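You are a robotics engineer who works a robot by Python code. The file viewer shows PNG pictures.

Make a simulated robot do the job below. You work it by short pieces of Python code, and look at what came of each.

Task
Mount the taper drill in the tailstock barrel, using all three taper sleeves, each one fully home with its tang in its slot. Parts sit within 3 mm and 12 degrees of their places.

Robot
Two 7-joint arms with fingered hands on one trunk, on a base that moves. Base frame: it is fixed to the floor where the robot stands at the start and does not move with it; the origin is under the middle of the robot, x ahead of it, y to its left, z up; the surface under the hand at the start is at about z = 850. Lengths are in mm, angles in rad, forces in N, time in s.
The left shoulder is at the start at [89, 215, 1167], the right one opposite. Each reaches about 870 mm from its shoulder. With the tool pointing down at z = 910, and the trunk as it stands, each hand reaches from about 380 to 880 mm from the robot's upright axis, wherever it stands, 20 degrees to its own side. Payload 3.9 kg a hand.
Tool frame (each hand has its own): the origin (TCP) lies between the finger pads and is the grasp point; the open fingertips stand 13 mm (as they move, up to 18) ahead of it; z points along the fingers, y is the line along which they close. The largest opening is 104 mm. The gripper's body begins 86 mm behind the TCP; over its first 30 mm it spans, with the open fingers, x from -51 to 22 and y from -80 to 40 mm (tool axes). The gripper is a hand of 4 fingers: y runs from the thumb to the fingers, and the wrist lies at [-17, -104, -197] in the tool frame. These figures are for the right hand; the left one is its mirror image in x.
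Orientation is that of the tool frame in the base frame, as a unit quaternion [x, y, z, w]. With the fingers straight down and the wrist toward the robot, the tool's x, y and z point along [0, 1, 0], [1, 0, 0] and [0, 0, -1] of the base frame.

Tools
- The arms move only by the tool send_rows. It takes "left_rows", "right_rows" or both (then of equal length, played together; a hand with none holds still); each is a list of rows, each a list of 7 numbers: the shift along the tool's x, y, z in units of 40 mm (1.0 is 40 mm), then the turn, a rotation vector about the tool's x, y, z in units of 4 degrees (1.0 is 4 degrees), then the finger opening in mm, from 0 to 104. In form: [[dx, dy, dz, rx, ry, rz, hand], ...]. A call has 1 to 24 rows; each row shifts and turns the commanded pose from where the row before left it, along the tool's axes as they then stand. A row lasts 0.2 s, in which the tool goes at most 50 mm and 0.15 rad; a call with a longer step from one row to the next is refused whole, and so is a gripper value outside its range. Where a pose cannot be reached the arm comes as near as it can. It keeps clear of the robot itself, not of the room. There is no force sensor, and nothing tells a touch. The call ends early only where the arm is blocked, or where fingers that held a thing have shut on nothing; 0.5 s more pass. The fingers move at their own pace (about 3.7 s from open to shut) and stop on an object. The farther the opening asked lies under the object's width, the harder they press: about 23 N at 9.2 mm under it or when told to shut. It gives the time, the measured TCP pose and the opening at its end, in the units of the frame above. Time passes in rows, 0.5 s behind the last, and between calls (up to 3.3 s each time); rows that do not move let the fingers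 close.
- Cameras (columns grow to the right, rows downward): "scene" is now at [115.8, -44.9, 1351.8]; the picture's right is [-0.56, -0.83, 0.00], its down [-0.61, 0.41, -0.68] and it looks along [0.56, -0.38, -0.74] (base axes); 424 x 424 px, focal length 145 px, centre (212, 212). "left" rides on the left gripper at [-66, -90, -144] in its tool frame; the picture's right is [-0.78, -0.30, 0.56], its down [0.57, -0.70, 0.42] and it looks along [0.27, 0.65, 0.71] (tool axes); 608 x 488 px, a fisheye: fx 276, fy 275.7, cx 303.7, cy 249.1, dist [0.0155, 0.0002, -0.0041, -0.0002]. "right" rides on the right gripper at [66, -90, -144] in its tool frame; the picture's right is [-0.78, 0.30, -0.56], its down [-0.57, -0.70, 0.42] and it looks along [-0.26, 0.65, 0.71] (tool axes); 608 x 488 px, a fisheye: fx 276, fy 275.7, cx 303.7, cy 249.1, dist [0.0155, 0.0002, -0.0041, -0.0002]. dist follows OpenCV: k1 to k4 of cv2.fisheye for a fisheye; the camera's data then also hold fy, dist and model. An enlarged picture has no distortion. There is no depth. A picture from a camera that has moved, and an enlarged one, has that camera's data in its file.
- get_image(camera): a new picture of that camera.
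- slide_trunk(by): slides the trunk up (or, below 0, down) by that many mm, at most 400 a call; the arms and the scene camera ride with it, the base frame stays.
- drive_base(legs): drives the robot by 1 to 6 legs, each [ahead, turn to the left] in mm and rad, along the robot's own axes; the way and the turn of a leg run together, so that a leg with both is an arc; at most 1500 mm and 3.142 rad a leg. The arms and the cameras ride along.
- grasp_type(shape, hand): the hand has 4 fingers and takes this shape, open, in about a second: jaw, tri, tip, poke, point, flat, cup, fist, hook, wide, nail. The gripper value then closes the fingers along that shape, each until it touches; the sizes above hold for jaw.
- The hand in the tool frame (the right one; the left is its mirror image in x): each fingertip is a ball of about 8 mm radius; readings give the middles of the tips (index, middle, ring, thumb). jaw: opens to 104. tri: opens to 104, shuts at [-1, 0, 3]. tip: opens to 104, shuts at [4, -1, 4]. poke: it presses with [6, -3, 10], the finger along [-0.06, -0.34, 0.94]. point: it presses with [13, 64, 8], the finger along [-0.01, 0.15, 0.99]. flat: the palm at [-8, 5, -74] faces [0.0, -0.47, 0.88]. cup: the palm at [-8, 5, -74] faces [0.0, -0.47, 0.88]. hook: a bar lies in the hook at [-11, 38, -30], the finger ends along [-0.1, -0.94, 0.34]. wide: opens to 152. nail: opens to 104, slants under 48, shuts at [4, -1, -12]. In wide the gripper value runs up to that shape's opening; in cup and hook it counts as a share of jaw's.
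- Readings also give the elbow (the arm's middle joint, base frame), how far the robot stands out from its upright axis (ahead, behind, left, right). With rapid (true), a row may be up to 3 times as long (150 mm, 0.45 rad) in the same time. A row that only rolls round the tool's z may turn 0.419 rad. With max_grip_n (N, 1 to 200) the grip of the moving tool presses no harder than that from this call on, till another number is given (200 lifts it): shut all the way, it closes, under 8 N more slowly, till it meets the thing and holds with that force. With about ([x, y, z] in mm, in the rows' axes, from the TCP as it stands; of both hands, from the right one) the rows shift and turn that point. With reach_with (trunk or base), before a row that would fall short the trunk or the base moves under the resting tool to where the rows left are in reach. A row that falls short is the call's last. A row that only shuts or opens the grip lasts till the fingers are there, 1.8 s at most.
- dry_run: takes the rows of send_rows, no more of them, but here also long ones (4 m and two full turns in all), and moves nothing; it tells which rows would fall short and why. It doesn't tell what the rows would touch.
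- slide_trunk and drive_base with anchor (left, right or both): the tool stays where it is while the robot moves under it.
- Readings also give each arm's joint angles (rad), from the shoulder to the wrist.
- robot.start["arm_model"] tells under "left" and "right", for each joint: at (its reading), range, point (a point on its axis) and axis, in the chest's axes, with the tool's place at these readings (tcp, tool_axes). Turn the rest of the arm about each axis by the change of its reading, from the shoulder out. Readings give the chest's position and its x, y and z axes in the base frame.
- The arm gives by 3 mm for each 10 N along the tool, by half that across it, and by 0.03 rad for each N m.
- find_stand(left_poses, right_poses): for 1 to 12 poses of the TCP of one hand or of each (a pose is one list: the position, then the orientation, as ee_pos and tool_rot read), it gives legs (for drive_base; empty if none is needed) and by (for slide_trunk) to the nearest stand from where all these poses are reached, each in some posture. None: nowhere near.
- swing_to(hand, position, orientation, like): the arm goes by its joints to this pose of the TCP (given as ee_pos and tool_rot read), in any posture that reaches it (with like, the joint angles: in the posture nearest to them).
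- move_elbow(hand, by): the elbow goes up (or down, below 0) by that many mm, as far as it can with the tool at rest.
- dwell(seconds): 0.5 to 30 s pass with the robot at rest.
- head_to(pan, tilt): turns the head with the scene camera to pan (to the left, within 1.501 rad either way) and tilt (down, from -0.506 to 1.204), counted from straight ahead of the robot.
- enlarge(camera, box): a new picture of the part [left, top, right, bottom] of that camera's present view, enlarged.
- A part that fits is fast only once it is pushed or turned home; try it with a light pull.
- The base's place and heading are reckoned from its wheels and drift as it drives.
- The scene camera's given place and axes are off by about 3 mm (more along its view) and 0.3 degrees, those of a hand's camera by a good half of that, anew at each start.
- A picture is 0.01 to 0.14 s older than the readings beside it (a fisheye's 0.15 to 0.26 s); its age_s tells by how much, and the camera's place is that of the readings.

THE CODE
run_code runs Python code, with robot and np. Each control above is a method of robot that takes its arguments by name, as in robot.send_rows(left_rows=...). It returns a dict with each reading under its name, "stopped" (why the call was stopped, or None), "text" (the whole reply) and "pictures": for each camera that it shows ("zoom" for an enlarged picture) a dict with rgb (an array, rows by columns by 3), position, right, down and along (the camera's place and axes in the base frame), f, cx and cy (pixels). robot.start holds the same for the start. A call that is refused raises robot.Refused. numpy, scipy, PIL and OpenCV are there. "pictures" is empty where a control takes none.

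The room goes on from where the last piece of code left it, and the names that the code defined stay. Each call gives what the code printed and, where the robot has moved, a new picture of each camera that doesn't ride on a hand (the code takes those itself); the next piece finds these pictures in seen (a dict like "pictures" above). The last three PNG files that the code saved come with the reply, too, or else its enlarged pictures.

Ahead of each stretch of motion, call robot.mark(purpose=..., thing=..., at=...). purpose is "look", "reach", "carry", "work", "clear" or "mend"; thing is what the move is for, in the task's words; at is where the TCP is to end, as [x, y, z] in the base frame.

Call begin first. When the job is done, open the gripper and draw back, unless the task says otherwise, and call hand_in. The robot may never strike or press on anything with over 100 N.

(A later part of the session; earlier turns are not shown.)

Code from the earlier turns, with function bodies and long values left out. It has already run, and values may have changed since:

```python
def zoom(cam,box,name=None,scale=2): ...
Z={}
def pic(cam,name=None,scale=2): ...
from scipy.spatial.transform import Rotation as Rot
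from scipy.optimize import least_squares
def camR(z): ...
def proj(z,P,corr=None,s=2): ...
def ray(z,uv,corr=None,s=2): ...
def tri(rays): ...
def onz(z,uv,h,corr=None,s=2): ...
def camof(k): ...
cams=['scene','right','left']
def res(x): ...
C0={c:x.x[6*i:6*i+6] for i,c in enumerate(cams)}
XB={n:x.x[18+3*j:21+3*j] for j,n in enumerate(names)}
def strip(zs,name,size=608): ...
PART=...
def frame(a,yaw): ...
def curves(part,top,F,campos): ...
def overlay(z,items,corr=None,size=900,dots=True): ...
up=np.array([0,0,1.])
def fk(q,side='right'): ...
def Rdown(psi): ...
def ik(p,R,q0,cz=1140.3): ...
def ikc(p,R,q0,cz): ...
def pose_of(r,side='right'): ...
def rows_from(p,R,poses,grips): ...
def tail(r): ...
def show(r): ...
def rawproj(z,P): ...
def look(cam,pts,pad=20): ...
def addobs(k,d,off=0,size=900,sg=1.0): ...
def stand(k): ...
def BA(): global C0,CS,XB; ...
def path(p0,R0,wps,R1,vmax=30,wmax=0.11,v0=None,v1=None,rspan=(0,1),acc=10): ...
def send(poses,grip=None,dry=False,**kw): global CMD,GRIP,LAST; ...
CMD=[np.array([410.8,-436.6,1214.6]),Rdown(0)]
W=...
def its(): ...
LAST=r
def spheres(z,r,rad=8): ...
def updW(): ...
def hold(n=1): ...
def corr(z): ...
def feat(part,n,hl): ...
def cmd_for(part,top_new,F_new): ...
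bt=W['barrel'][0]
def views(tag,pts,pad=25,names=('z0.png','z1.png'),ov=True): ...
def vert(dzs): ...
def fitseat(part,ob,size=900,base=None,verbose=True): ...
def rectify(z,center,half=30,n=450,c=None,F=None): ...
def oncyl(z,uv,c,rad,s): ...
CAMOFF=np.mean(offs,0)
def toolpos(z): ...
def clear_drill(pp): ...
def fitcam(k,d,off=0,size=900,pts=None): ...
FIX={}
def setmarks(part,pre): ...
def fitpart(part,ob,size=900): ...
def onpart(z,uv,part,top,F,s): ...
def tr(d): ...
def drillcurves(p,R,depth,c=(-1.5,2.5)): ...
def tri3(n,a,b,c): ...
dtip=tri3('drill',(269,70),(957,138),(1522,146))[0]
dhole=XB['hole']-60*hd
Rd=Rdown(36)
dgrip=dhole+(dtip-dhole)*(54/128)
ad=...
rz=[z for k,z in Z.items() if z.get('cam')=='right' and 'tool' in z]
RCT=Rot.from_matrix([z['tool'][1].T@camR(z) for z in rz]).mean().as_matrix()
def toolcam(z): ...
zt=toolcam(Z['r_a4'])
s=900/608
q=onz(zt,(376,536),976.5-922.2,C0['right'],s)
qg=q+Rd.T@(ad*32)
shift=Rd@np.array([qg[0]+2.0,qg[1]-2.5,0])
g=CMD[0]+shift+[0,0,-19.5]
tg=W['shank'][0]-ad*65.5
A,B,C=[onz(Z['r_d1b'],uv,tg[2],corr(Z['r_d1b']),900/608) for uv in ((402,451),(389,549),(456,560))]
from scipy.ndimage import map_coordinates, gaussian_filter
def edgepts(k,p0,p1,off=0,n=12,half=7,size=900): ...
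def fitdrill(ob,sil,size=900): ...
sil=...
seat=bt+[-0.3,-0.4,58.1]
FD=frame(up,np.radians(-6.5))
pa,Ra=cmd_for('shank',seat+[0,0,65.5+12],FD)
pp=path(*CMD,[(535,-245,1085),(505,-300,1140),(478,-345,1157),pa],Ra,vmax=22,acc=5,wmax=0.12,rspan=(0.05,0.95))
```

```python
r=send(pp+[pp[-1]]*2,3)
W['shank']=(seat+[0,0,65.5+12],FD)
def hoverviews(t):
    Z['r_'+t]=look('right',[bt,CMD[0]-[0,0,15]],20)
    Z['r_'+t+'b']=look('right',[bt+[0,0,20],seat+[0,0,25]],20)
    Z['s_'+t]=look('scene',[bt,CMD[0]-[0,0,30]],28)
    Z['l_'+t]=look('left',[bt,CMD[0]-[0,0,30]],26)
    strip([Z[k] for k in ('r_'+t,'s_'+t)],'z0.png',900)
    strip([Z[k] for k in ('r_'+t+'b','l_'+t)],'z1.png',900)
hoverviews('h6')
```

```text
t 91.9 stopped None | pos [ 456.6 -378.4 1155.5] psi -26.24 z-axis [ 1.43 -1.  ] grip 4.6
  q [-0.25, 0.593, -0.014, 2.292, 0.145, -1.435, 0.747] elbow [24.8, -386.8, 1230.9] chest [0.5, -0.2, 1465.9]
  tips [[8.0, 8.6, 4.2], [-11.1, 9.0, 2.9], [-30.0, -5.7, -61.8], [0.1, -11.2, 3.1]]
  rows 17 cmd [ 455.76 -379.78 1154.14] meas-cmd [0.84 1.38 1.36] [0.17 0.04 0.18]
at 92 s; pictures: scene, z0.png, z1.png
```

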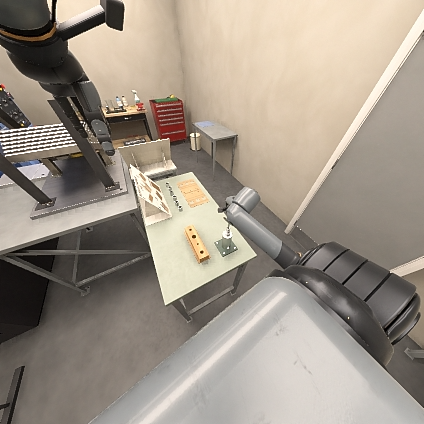

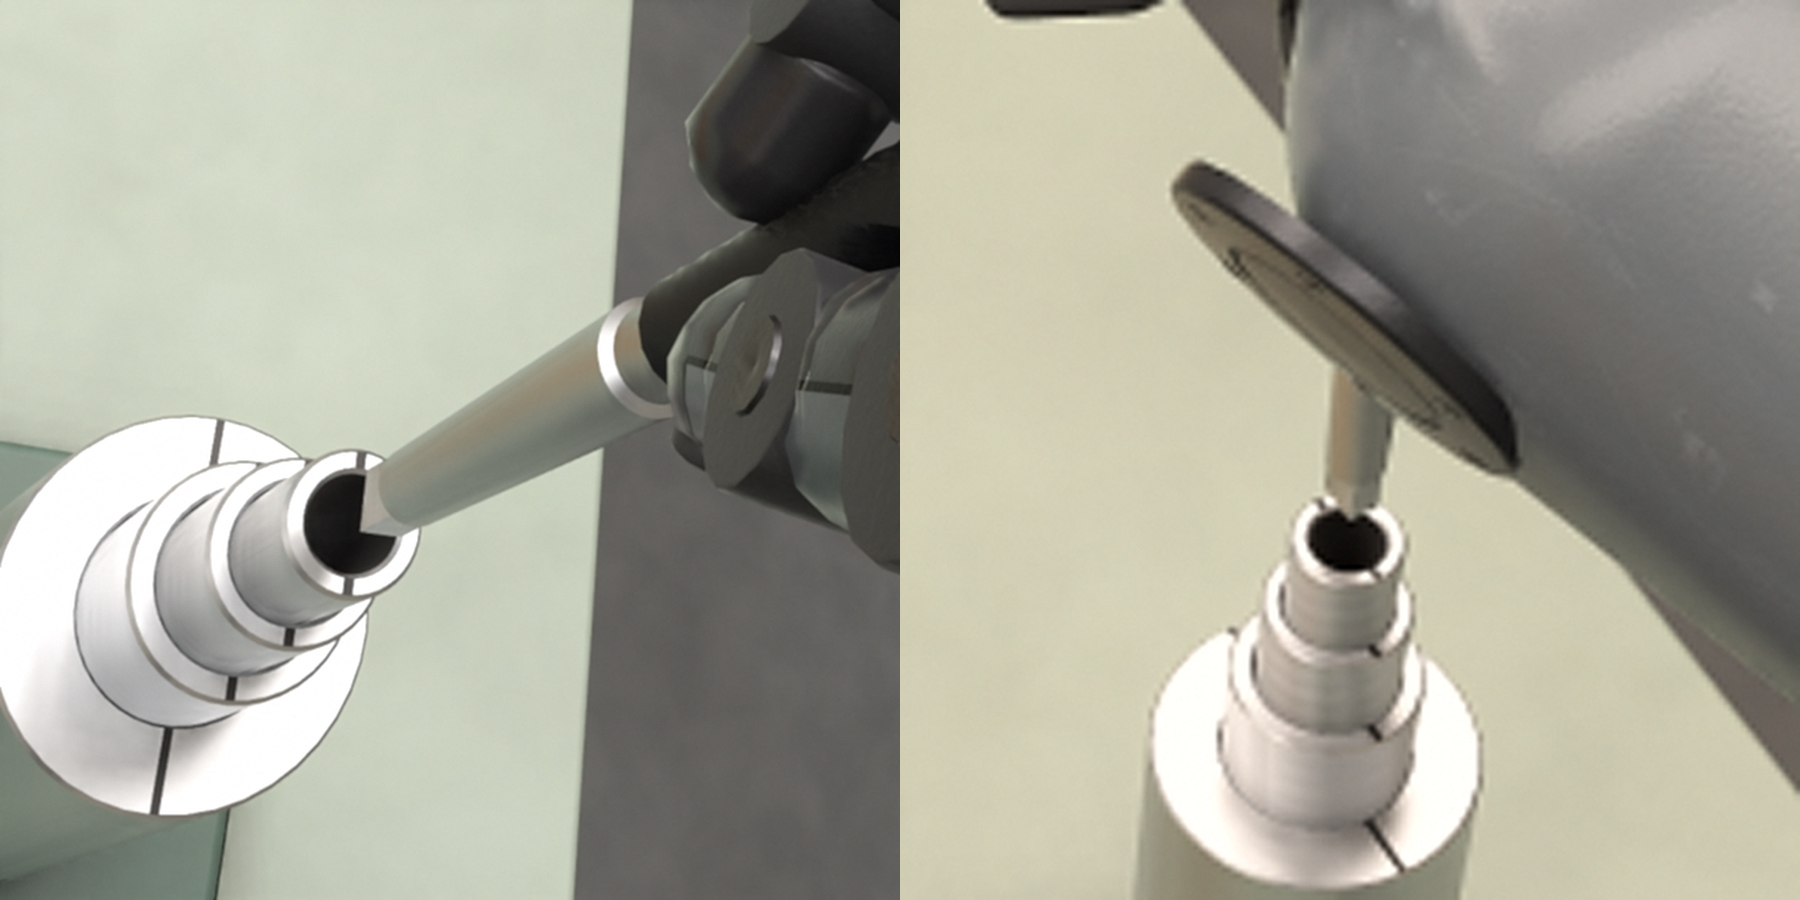

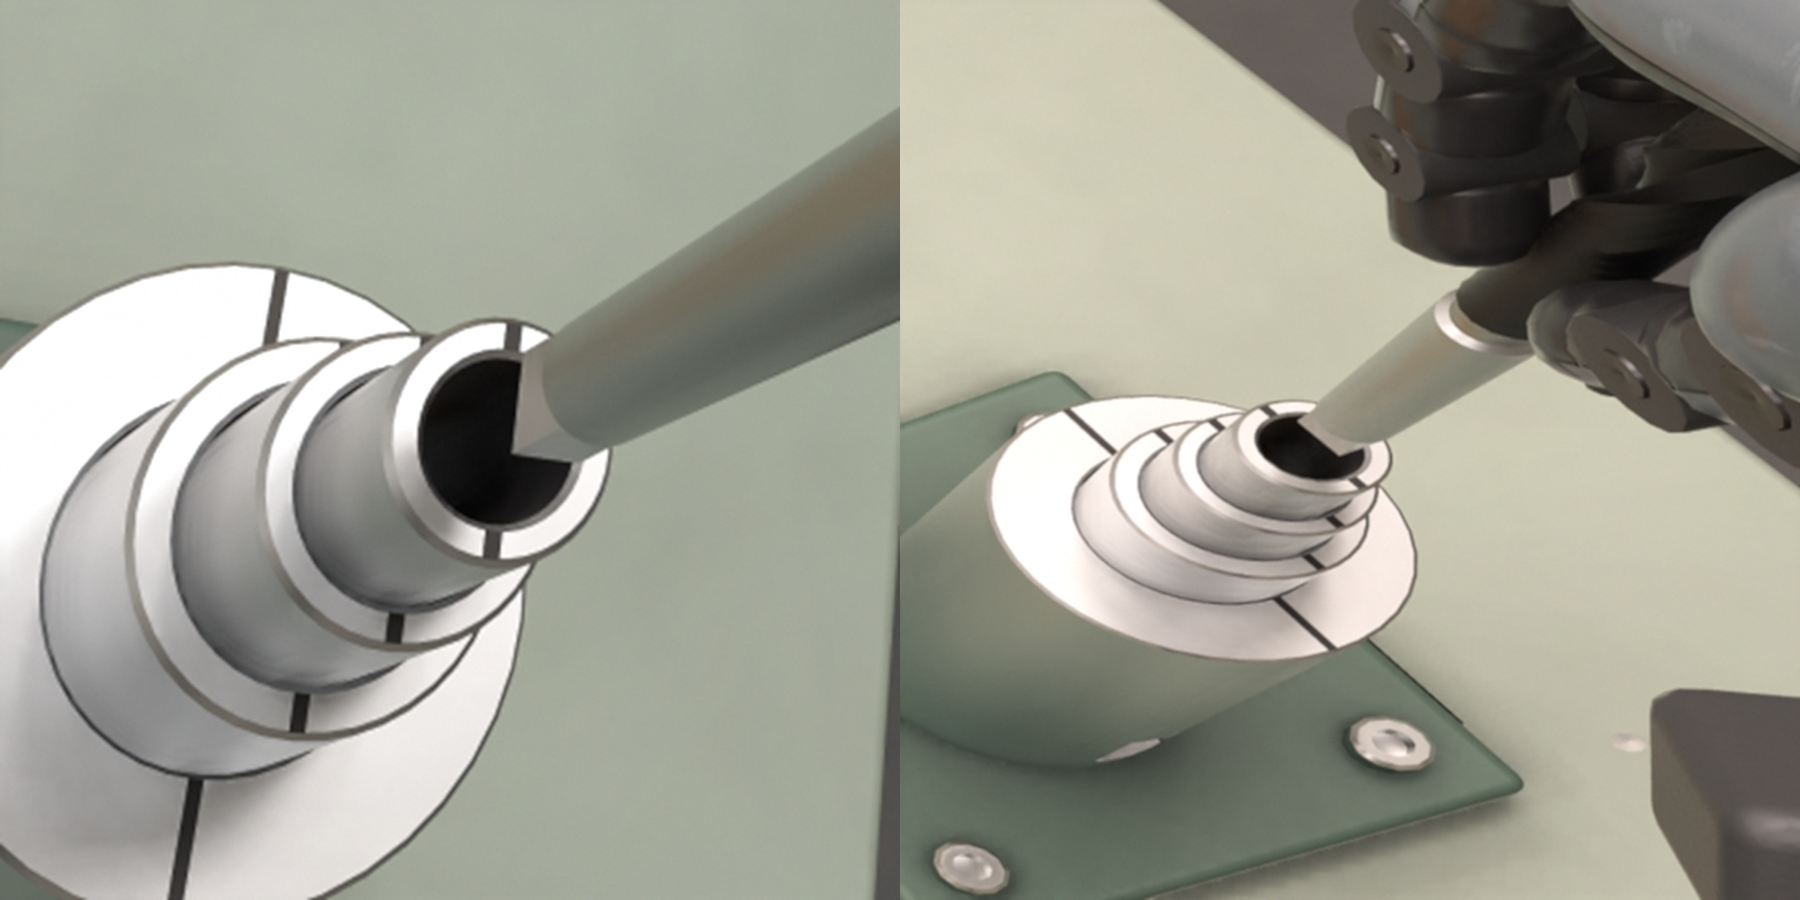

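```python
bl=dict(bar_fo=(1067,410),bar_fi=(1114,452),bar_no=(1335,649),bar_ni=(1277,598),boltB=(971,868),boltC=(1391,743))
bs=dict(bar_ni=(1369,820),bar_no=(1404,870),bar_fo=(1230,627))
br=dict(bar_fo=(282,269),bar_fi=(271,344),bar_ni=(195,779))
W['sm']=fitseat('sm',{'r_h6b':(0,dict(mf=(513,336),mn=(492,544),**br)),'s_h6':(900,dict(mf=(1321,504),mn=(1375,574),**bs)),'l_h6':(900,dict(mf=(1269,411),mn=(1358,484),**bl))},verbose=False)
W['mid']=fitseat('mid',{'r_h6b':(0,dict(mn=(395,628),**br)),'s_h6':(900,dict(mn=(1375,650),**bs)),'l_h6':(900,dict(mf=(1217,425),mn=(1334,522),**bl))},verbose=False)
W['big']=fitseat('big',{'r_h6b':(0,dict(mn=(300,713),**br)),'s_h6':(900,dict(mn=(1376,732),**bs)),'l_h6':(900,dict(mf=(1164,436),mn=(1314,562),**bl))},verbose=False)
setmarks('big','B'); setmarks('mid','M'); setmarks('sm','S')
for k,uvs in (('r_d1b',((402,451),(389,549),(456,560))),('r_h6b',((523,361),(513,453),(577,463)))):
    print(k,[onz(toolcam(Z[k]),uv,99,C0['right'],900/608)[:2] for uv in uvs])
sil=[('r_h6b',0,edgepts('r_h6b',(580,312),(885,116),n=7)),('r_h6b',0,edgepts('r_h6b',(640,436),(885,327),n=7)),
     ('l_h6',900,edgepts('l_h6',(1340,385),(1425,313),900,n=5,half=6)),('l_h6',900,edgepts('l_h6',(1395,430),(1510,363),900,n=5,half=6)),
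     ('s_h6',900,edgepts('s_h6',(1330,385),(1326,470),900,n=4)),('s_h6',900,edgepts('s_h6',(1391,425),(1384,470),900,n=3))]
fitdrill({'r_h6b':(0,dict(tfl=(523,361),tnl=(513,453),tnr=(577,463),Sf=(513,336),Sn=(492,544),Mn=(395,628),Bn=(300,713),**br)),
          's_h6':(900,dict(tnl=(1352,520),Sf=(1321,504),Sn=(1375,574),Mn=(1375,650),Bn=(1376,732),**bs)),
          'l_h6':(900,dict(tfl=(1298,421),tnl=(1339,456),Sf=(1269,411),Sn=(1358,484),Mf=(1217,425),Mn=(1334,522),**bl))},sil)
print(W['sm'][0])
strip([overlay(Z[k],its()[3:],corr(Z[k]) if k!='r_h6' else Z['r_h6b']['corr']) for k in ('r_h6','s_h6')],'z0.png',900)
strip([overlay(Z[k],its()[3:],corr(Z[k])) for k in ('r_h6b','l_h6')],'z1.png',900)
```

```text
sm offset [-0.55 -0.34 57.78] yaw -4.81 sd 0.3 0.4 rms px 6.61
mid offset [-0.45 -0.09 40.75] yaw -5.07 sd 0.35 0.55 rms px 6.87
big offset [-0.51 -0.02 21.81] yaw -4.62 sd 0.37 0.43 rms px 6.87
r_d1b [array([1.93, 0.55]), array([-0.52, -6.12]), array([-5.49, -4.37])]
r_h6b [array([ 1.33, -0.36]), array([-1.11, -6.52]), array([-5.84, -4.83])]
resid [-1.5 -0.7 -2.5  3.  -1.   0.5  0.6 -0.1  2.2 -2.3 -6.9 36.5  3.8 -3.5 -1.3  1.4 -0.2 -0.   0.5  0.2  0.1  0.7  0.4  0.9 -0.3 -1.   0.1 -1.2  0.4 -1.1 -0.6
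  2.7 -1.8  0.3 -0.5  0.3  1.2  0.6 -0.4 -1.6  2.2  0.4 -1.4 -2.   1.5  1.4 -0.6 -2.   0.2 -1.4 -0.4 -0.4  0.5  0.3  0.9  0.7  0.5  0.2  0.  -0.2 -0.4 -0.7
 -0.5 -0.3 -0.1  0.1  0.3  0.4  0.2  0.2 -0.   0.  -0.2 -0.6 -0.6 -0.2  0.4  0.3  0.1 -0.2  0.  -0.2 -0.3 -0.1 -0.2] hl 3.42 dr 0.0
top [ 456.17 -382.41 1120.79] bottom [ 455.79 -382.63 1055.29] tilt deg [0.33 0.19] yaw -5.37 sd [0.21 0.53 0.66] [0.49 0.21 0.77]
[ 455.95 -383.17 1044.61]
at 92 s; pictures: z0.png, z1.png
```

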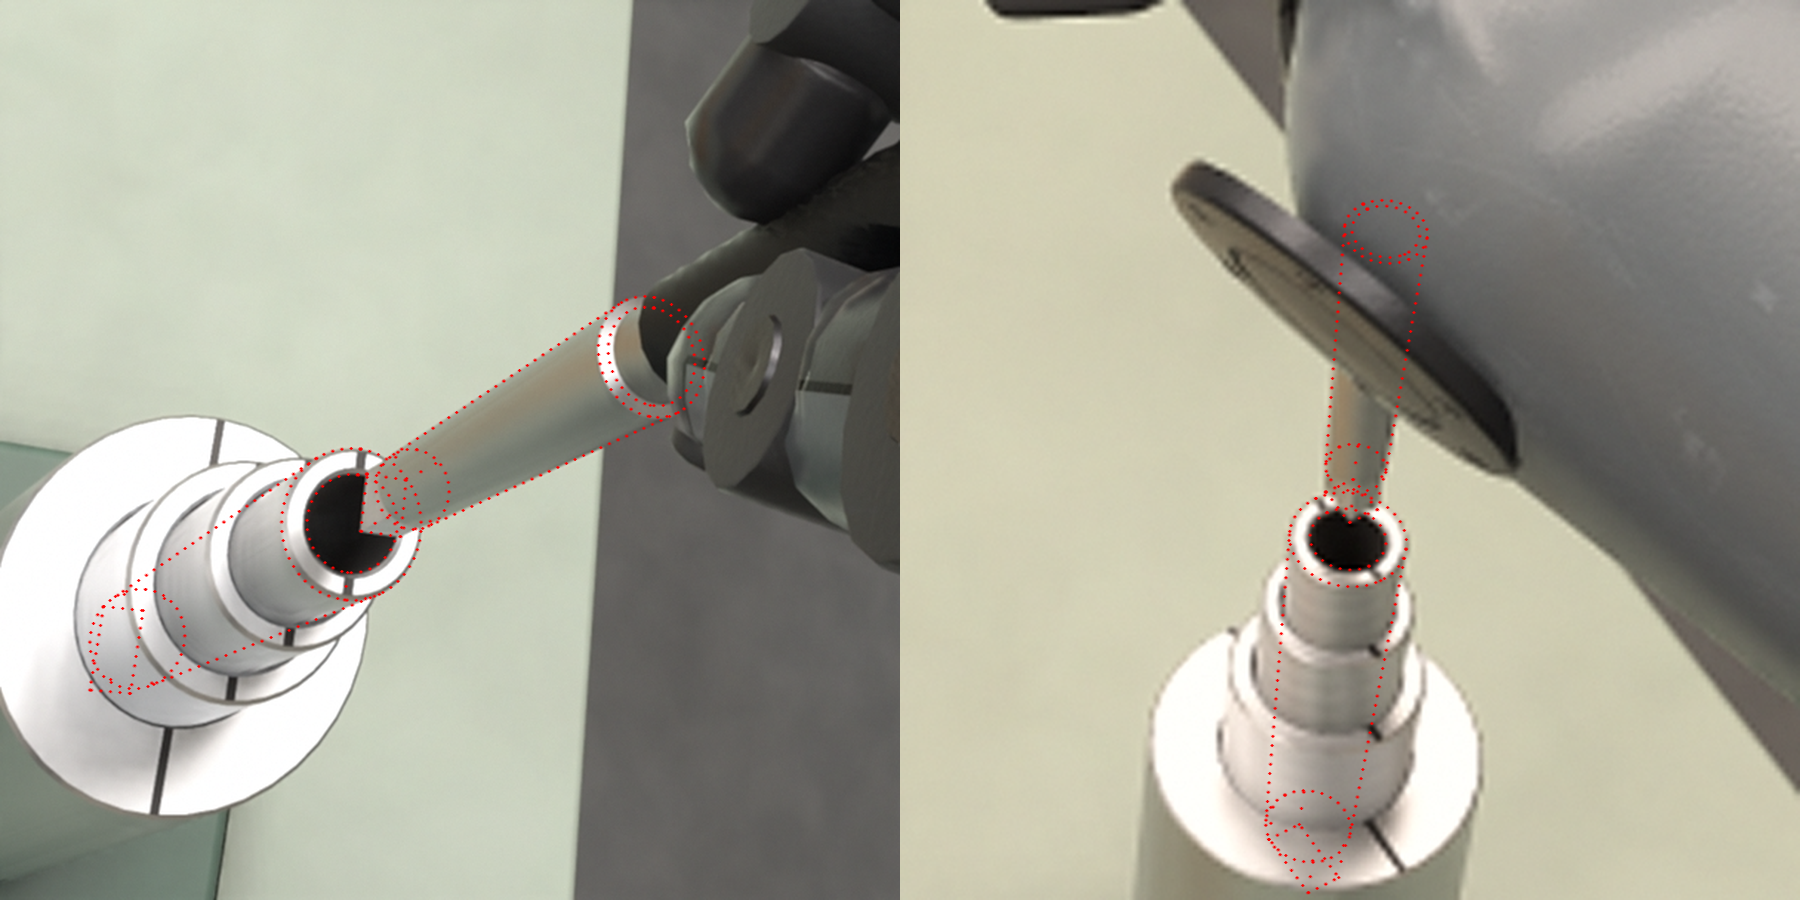

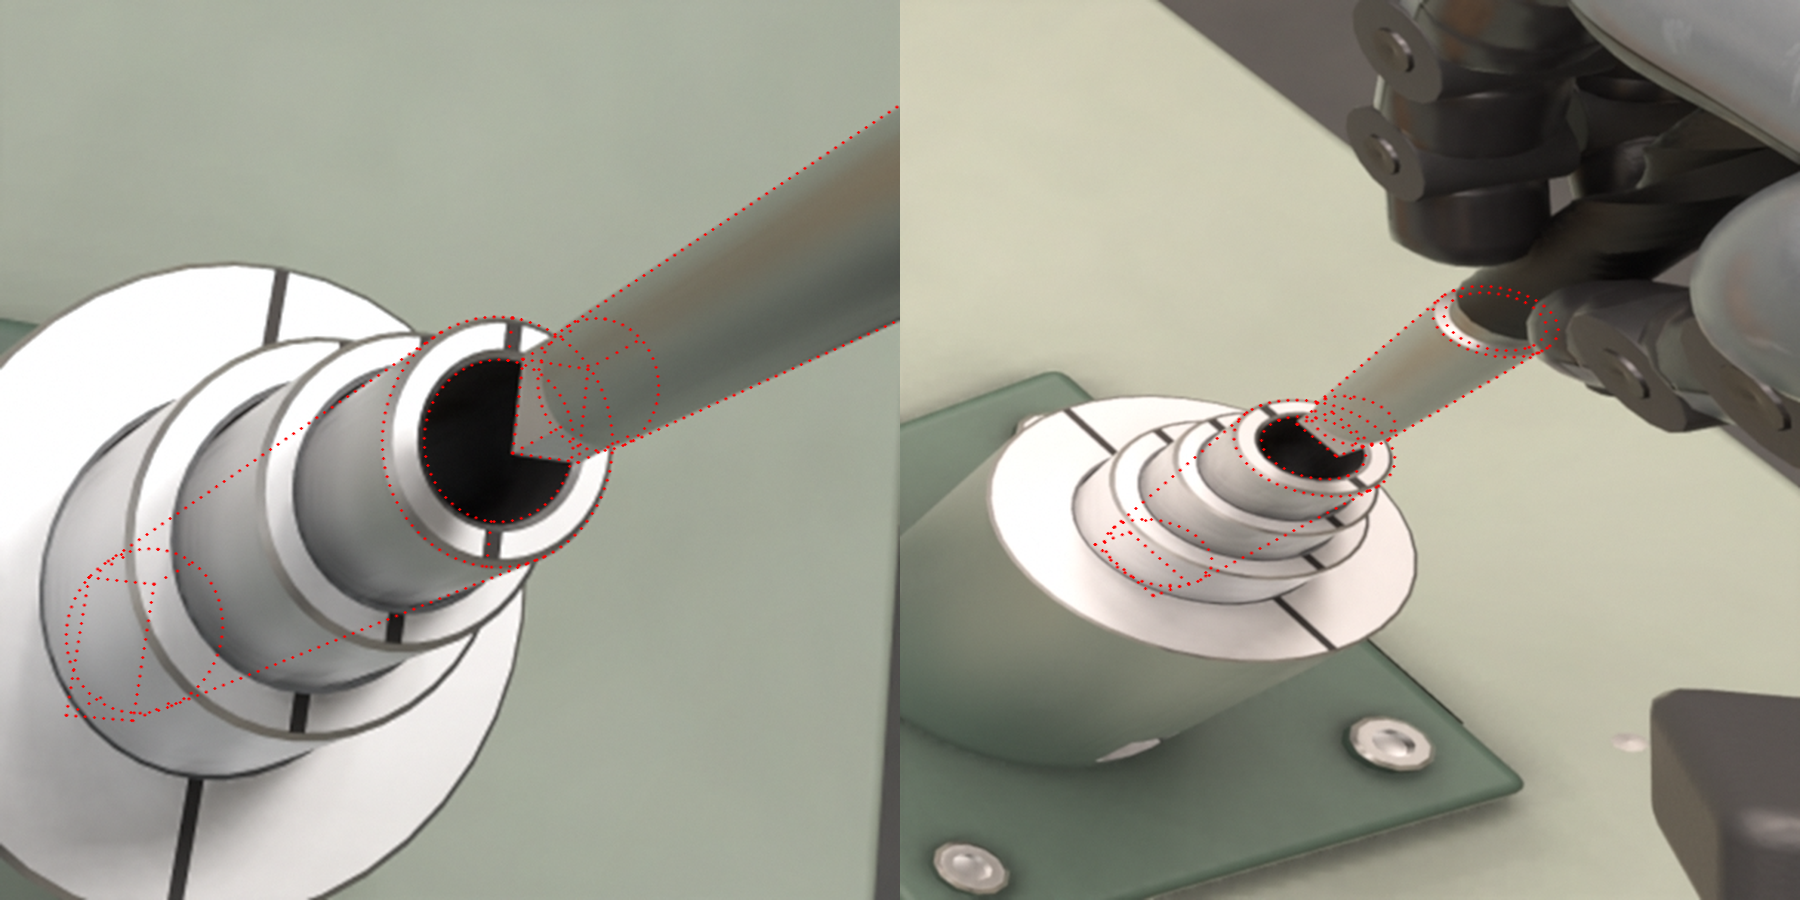

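```python
br=dict(bar_fo=(282,269),bar_ni=(195,779))
W['sm']=fitseat('sm',{'r_h6b':(0,dict(mf=(513,336),mn=(492,544),**br)),'s_h6':(900,dict(mf=(1321,504),mn=(1375,574),**bs)),'l_h6':(900,dict(mf=(1269,411),mn=(1358,484),**bl))},verbose=False)
W['mid']=fitseat('mid',{'r_h6b':(0,dict(mn=(395,628),**br)),'s_h6':(900,dict(mn=(1375,650),**bs)),'l_h6':(900,dict(mf=(1217,425),mn=(1334,522),**bl))},verbose=False)
W['big']=fitseat('big',{'r_h6b':(0,dict(mn=(300,713),**br)),'s_h6':(900,dict(mn=(1376,732),**bs)),'l_h6':(900,dict(mf=(1164,436),mn=(1314,562),**bl))},verbose=False)
setmarks('big','B'); setmarks('mid','M'); setmarks('sm','S')
fitdrill({'r_h6b':(0,dict(tfl=(523,361),tnl=(513,453),tnr=(577,463),Sf=(513,336),Sn=(492,544),Mn=(395,628),Bn=(300,713),**br)),
          's_h6':(900,dict(tnl=(1352,520),Sf=(1321,504),Sn=(1375,574),Mn=(1375,650),Bn=(1376,732),**bs)),
          'l_h6':(900,dict(tfl=(1298,421),tnl=(1339,456),Sf=(1269,411),Sn=(1358,484),Mf=(1217,425),Mn=(1334,522),**bl))},sil)
seat=W['sm'][0]; FD=W['sm'][1]; top,F=W['shank']; err=(top-F[:,2]*65.5-seat); print('err',err)
if np.linalg.norm(err[:2])<1.3:
    pa,Ra=cmd_for('shank',seat+[0,0,65.5+4],FD)
    pb,Rb=cmd_for('shank',seat+[0,0,52],FD)
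    pc,Rc=cmd_for('shank',seat+[0,0,20],FD)
    pd,Rd_=cmd_for('shank',seat+[0,0,7],FD)
    pp=path(*CMD,[pa],Ra,vmax=4,acc=3,v1=4)+path(pa,Ra,[pb],Rb,vmax=6,acc=3,v0=4,v1=6)+path(pb,Rb,[pc],Rc,vmax=10,acc=4,v0=6,v1=5)+path(pc,Rc,[pd],Rd_,vmax=4,acc=3,v0=4)
    r=send(pp+[pp[-1]],3)
    W['shank']=(seat+[0,0,7],FD)
    for c,pre in (('right','r_'),('scene','s_'),('left','l_')): Z[pre+'m1']=look(c,[seat+[0,0,30],bt],30)
    strip([overlay(Z[k],its()[3:],corr(Z[k])) for k in ('r_m1','l_m1')],'z0.png',900); strip([Z['s_m1']],'z1.png',700); print(r['chest axes'])
```

```text
sm offset [-0.19 -0.33 58.58] yaw -4.94 sd 0.3 0.41 rms px 1.16
mid offset [-0.11 -0.1  41.4 ] yaw -4.90 sd 0.35 0.56 rms px 1.09
big offset [-0.17 -0.05 22.35] yaw -4.55 sd 0.37 0.44 rms px 0.9
resid [-1.  -1.7 -2.5  2.1 -0.7 -0.1  0.5 -0.8 -0.   0.8  1.3 -0.3 -1.3  0.8 -0.3 -1.1  0.3 -0.8  0.1 -0.1  0.3  0.4 -0.1  0.3  0.4  0.2  0.8  0.1 -0.4  2.4 -1.8
 -0.  -0.4 -0.4  1.  -0.  -0.7 -2.1  2.2 -0.2 -1.  -0.9  1.9  2.5 -0.6 -0.9  0.3 -0.3 -0.5 -0.1  0.3  0.7  1.   0.7  0.5  0.2 -0.  -0.2 -0.5 -0.7 -0.6 -0.3
 -0.2  0.   0.2  0.3  0.2  0.1 -0.   0.  -0.1 -0.4 -0.4 -0.1  0.4  0.2  0.  -0.3 -0.  -0.2 -0.1  0.  -0.1] hl 3.42 dr -0.01
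top [ 456.46 -382.25 1121.41] bottom [ 456.1  -382.66 1055.91] tilt deg [0.32 0.36] yaw -5.37 sd [0.2  0.5  0.63] [0.46 0.2  0.76]
err [-0.2  0.5 10.5]
t 95.1 stopped None | pos [ 456.1 -380.7 1088.4] psi -26.15 z-axis [ 1.78 -0.91] grip 4.6
  q [-0.307, 0.539, -0.08, 2.154, 0.051, -1.236, 0.761] elbow [6.2, -366.2, 1222.4] chest [0.0, 0.0, 1465.9]
  tips [[7.9, 11.0, 4.0], [-11.1, 9.0, 2.9], [-30.5, -6.5, -60.1], [-0.8, -11.4, 2.7]]
  rows 15 cmd [ 455.39 -380.9  1085.15] meas-cmd [0.71 0.2  3.25] [-0.11  0.01 -0.15]
[[1.0, 0.0, 0.0], [0.0, 1.0, 0.0], [0.0, 0.0, 1.0]]
at 95 s; pictures: scene, z0.png, z1.png
```

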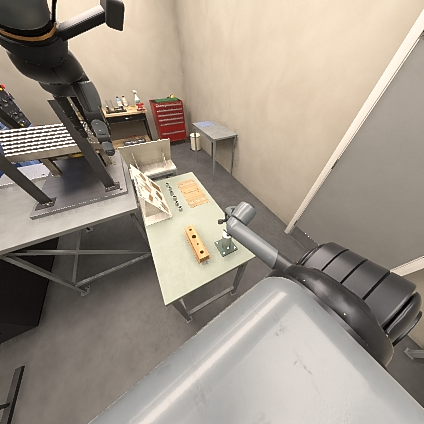

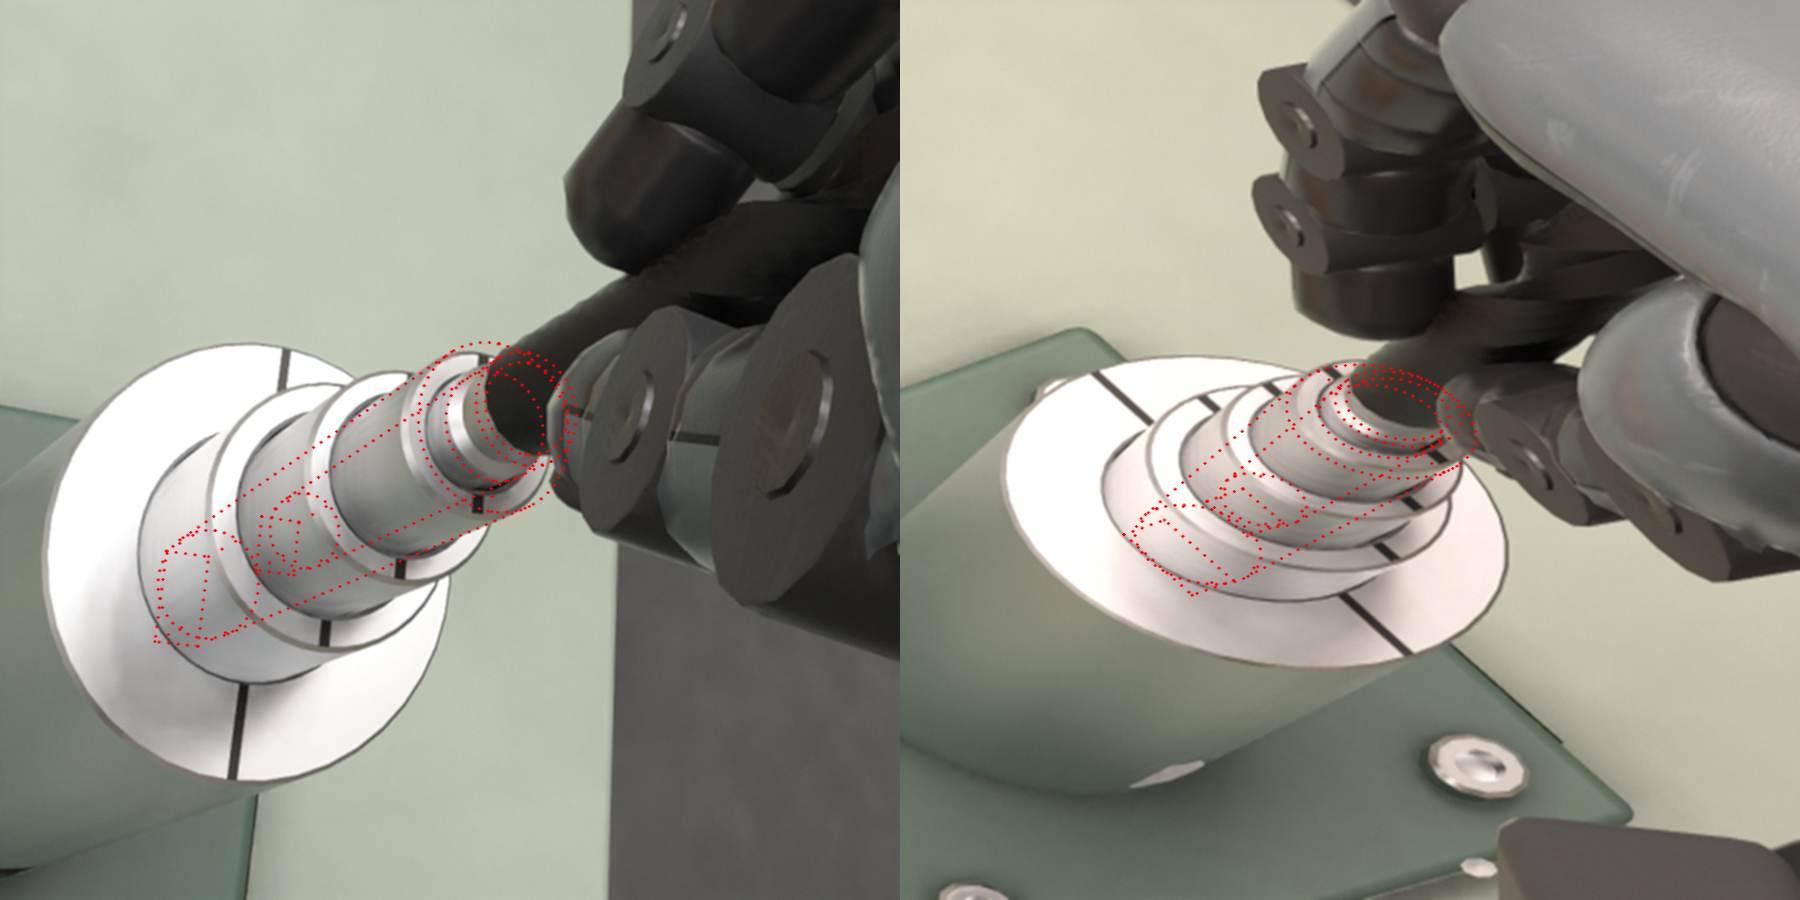

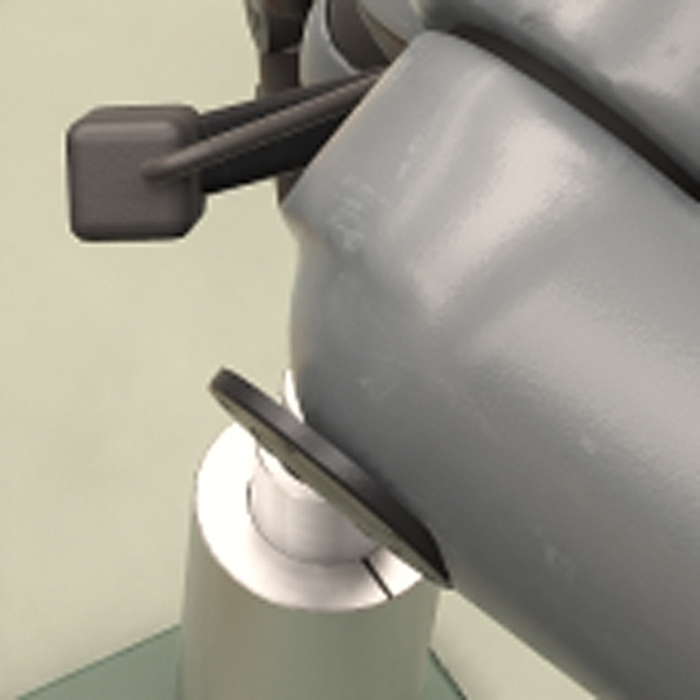

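```python
robot.mark(purpose='work',thing='taper drill',at=[456,-381,1078])
z_free=CMD[0][2]
r=send(vert([-3.5,-4,-4.5,-4.5,-4,-3.5,0]),3); print(r['chest axes'])
for c,pre in (('right','r_'),('left','l_')): Z[pre+'m2']=look(c,[seat+[0,0,30],bt],30)
strip([Z[k] for k in ('r_m2','l_m2')],'z0.png',900)
```

```text
t 96.7 stopped None | pos [ 454.2 -379.7 1068.5] psi -26.24 z-axis [ 1.78 -0.91] grip 4.6
  q [-0.318, 0.52, -0.101, 2.105, 0.019, -1.178, 0.77] elbow [3.2, -364.8, 1218.2] chest [-2.3, 1.6, 1465.1]
  tips [[8.8, 9.2, 3.8], [-11.1, 9.0, 2.9], [-29.9, -5.9, -60.8], [-0.1, -12.4, 3.4]]
  rows 7 cmd [ 455.39 -380.9  1061.15] meas-cmd [-1.19  1.2   7.35] [-0.11  0.01 -0.25]
[[1.0, 0.0, 0.0011], [0.0001, 1.0, -0.0009], [-0.0011, 0.0009, 1.0]]
at 97 s; pictures: scene, z0.png
```

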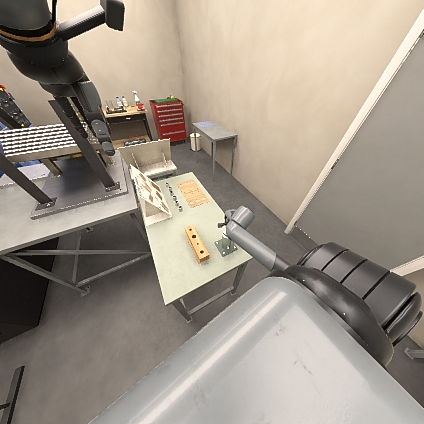

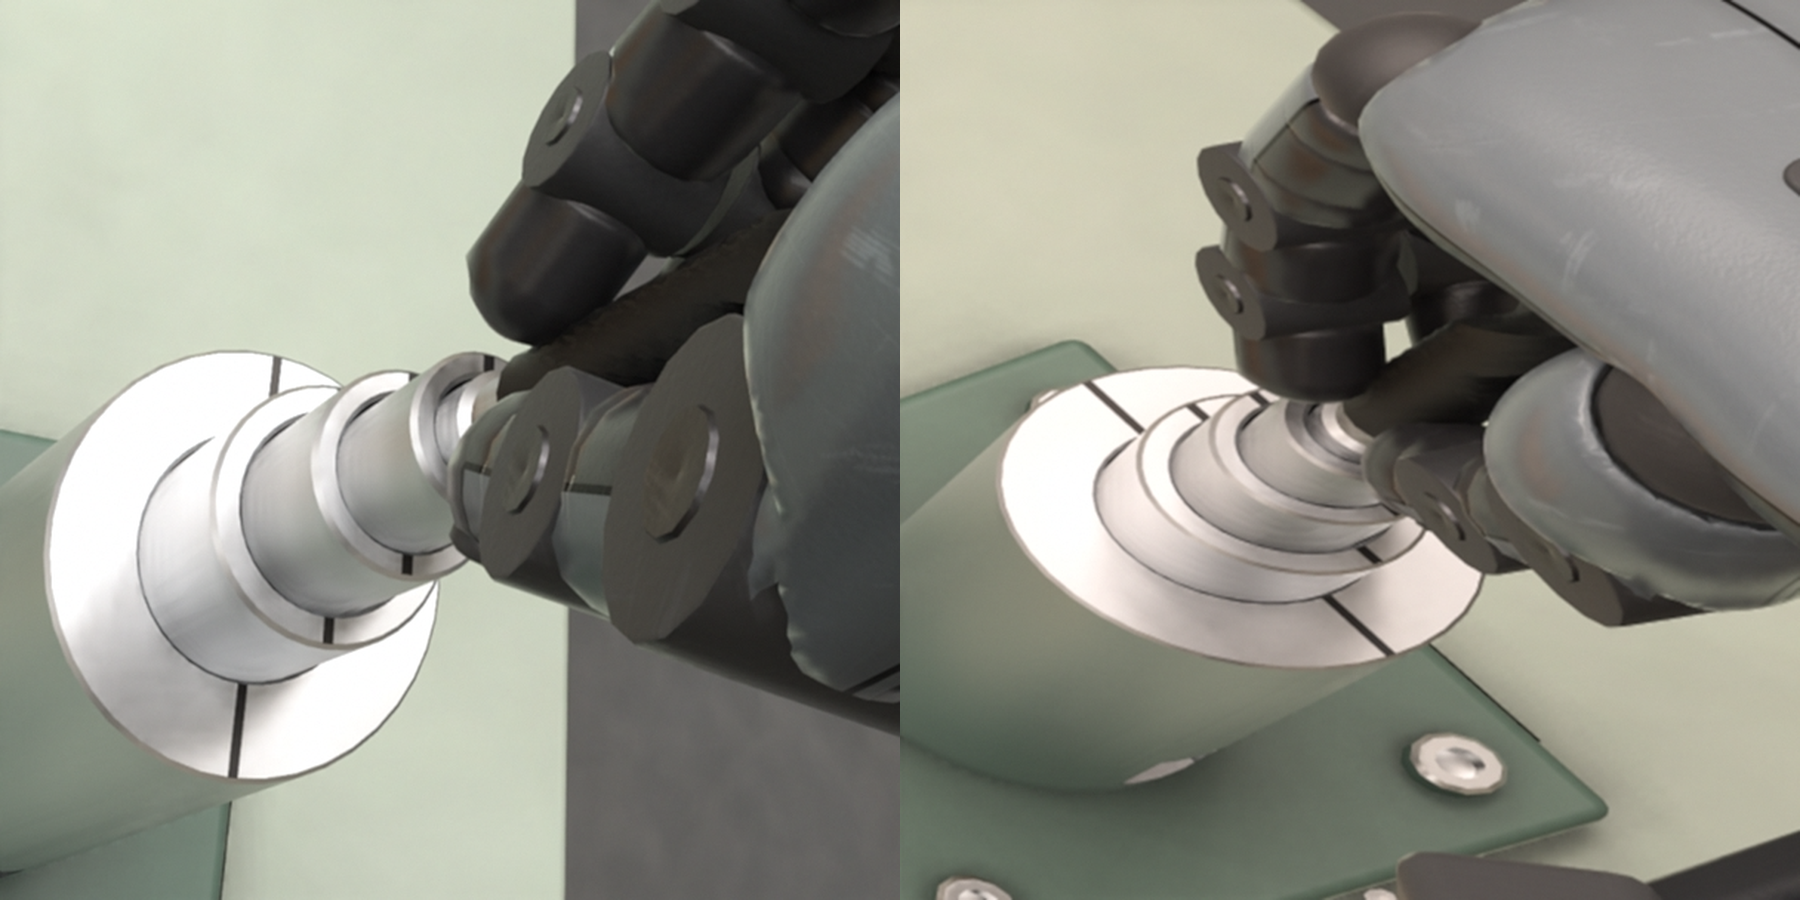

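```python
r=send(vert([-4,-4,-4,-3.5,0,0,0,0]),3); print(r['chest axes'])
defl=pose_of(r)[0][2]-CMD[0][2]-1.6
for c,pre in (('right','r_'),('left','l_')): Z[pre+'m3']=look(c,[seat+[0,0,30],bt],30)
strip([Z[k] for k in ('r_m3','l_m3')],'z0.png',900)
if not r['stopped']:
    r=send(vert([(defl-1)/3]*3+[0]),[3,3,0,0]); print(r['chest axes'])
    for c,pre in (('right','r_'),('left','l_')): Z[pre+'m4']=look(c,[seat+[0,0,30],bt],30)
    strip([Z[k] for k in ('r_m4','l_m4')],'z1.png',900)
```

```text
t 98.7 stopped None | pos [ 457.  -376.8 1062.7] psi -25.99 z-axis [ 1.79 -0.91] grip 5.6
  q [-0.304, 0.534, -0.117, 2.084, 0.024, -1.168, 0.782] elbow [7.6, -369.2, 1220.1] chest [-3.5, 0.8, 1464.2]
  tips [[7.7, 5.6, 2.8], [-11.0, 6.9, 3.2], [-29.8, -6.4, -62.3], [-0.4, -15.5, 3.5]]
  rows 8 cmd [ 455.39 -380.9  1045.65] meas-cmd [ 1.61  4.1  17.05] [-0.11  0.01  0.01]
[[1.0, 0.0, 0.0025], [0.0, 1.0, -0.0021], [-0.0025, 0.0021, 1.0]]
t 99.9 stopped None | pos [ 455.4 -378.5 1065.9] psi -25.83 z-axis [ 1.07 -0.41] grip 2.6
  q [-0.312, 0.538, -0.106, 2.1, 0.04, -1.183, 0.775] elbow [6.0, -368.0, 1218.7] chest [-1.7, 0.5, 1464.0]
  tips [[6.4, 4.3, 1.7], [-10.9, 4.6, 2.4], [-29.6, -4.3, -63.5], [0.1, -12.8, 2.3]]
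  rows 4 cmd [ 455.39 -380.9  1060.1 ] meas-cmd [0.01 2.4  5.8 ] [0.38 0.73 0.17]
[[1.0, 0.0001, 0.0006], [-0.0001, 1.0, -0.0007], [-0.0006, 0.0007, 1.0]]
at 100 s; pictures: scene, z0.png, z1.png
```

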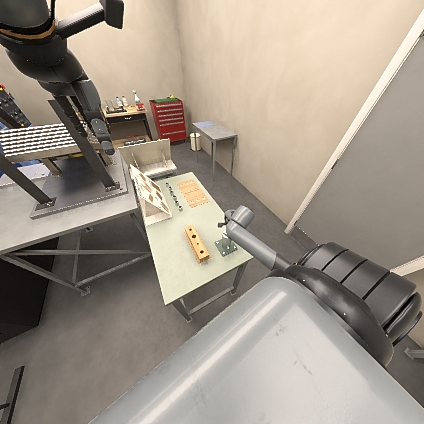

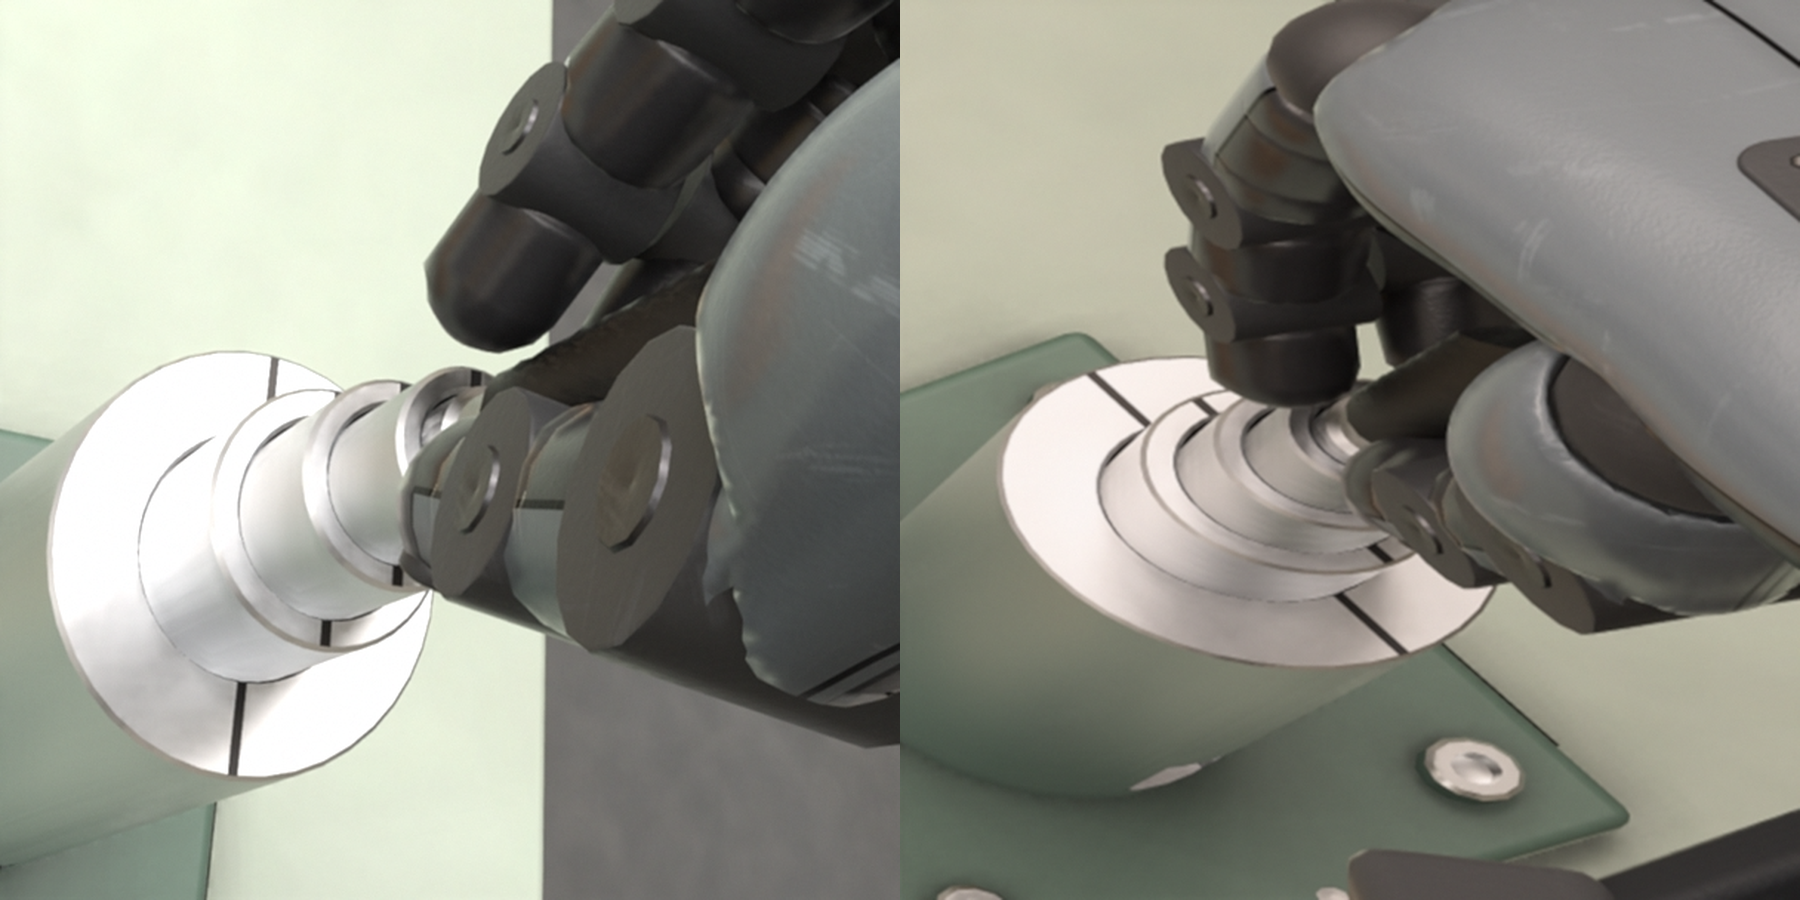

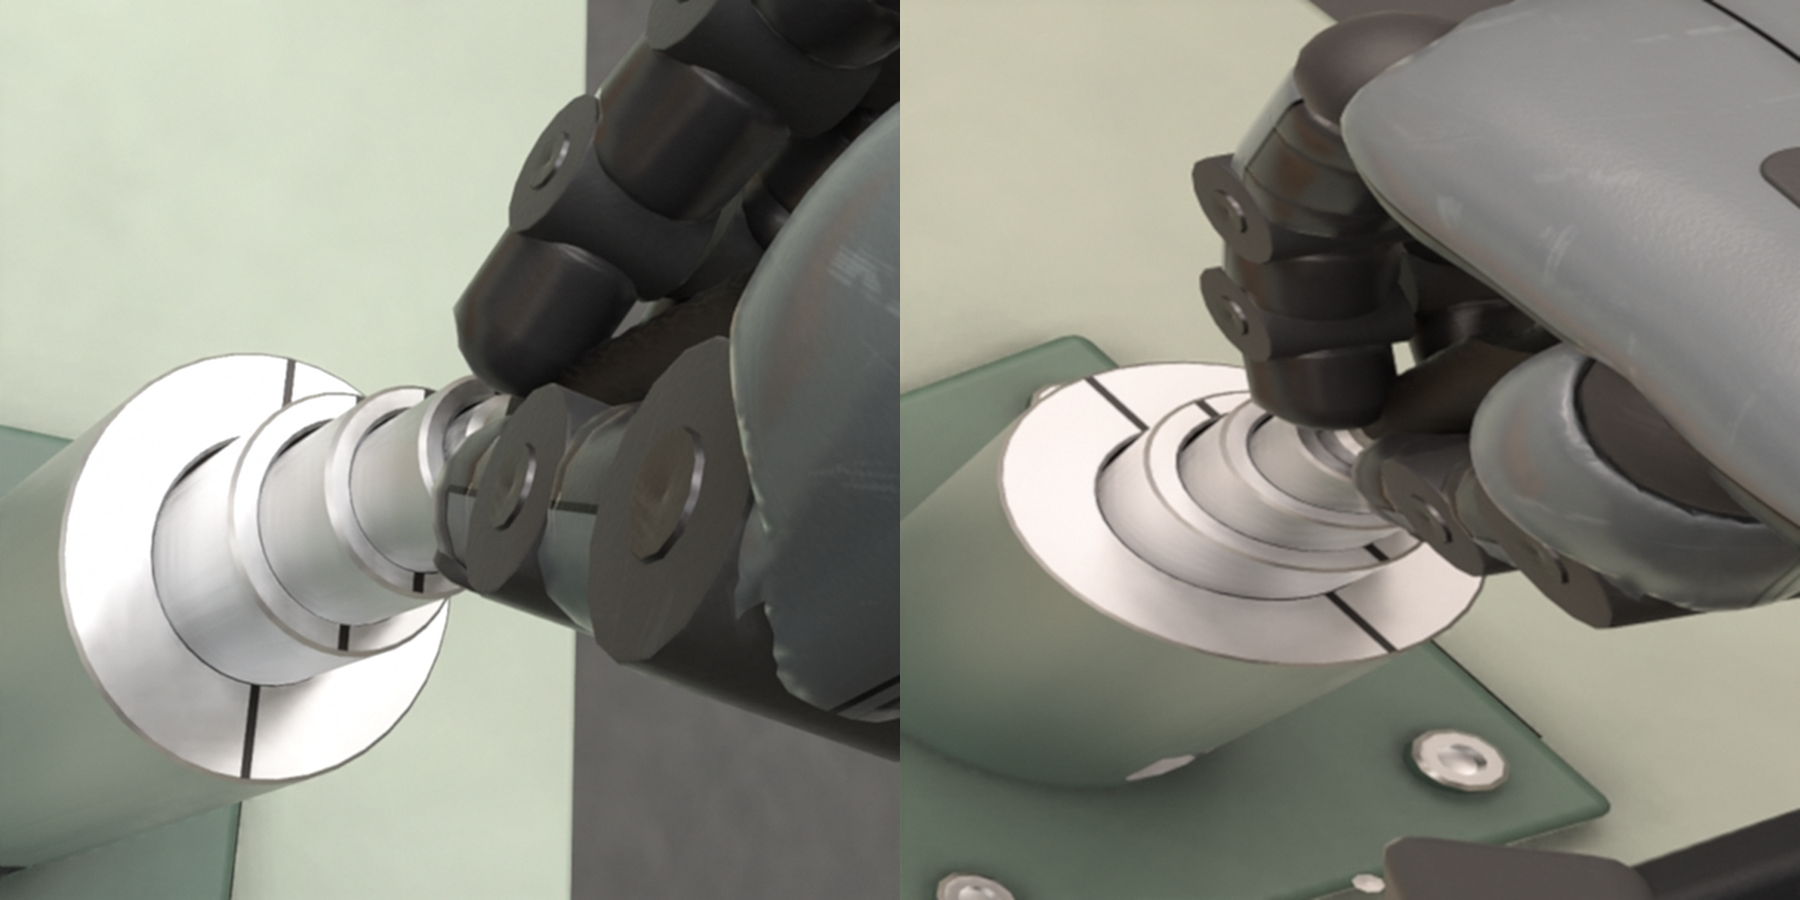

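```python
r=send(vert([4,3,2,1.5,0,0]),0); print(r['chest axes'])
for c,pre in (('right','r_'),('left','l_')): Z[pre+'m5']=look(c,[seat+[0,0,30],bt],30)
strip([Z[k] for k in ('r_m5','l_m5')],'z0.png',900)
```

```text
t 101.2 stopped None | pos [ 456.2 -380.8 1072.2] psi -26.09 z-axis [ 1.17 -0.35] grip 2.3
  q [-0.311, 0.539, -0.099, 2.117, 0.047, -1.203, 0.773] elbow [6.4, -369.2, 1218.8] chest [0.6, -0.8, 1464.3]
  tips [[6.4, 4.3, 1.7], [-10.9, 4.6, 2.4], [-29.6, -4.3, -63.5], [-0.3, -11.5, 3.4]]
  rows 6 cmd [ 455.39 -380.9  1070.6 ] meas-cmd [0.81 0.1  1.6 ] [ 0.45  0.63 -0.09]
[[1.0, 0.0, -0.0002], [0.0, 1.0, 0.0001], [0.0002, -0.0001, 1.0]]
at 101 s; pictures: scene, z0.png
```

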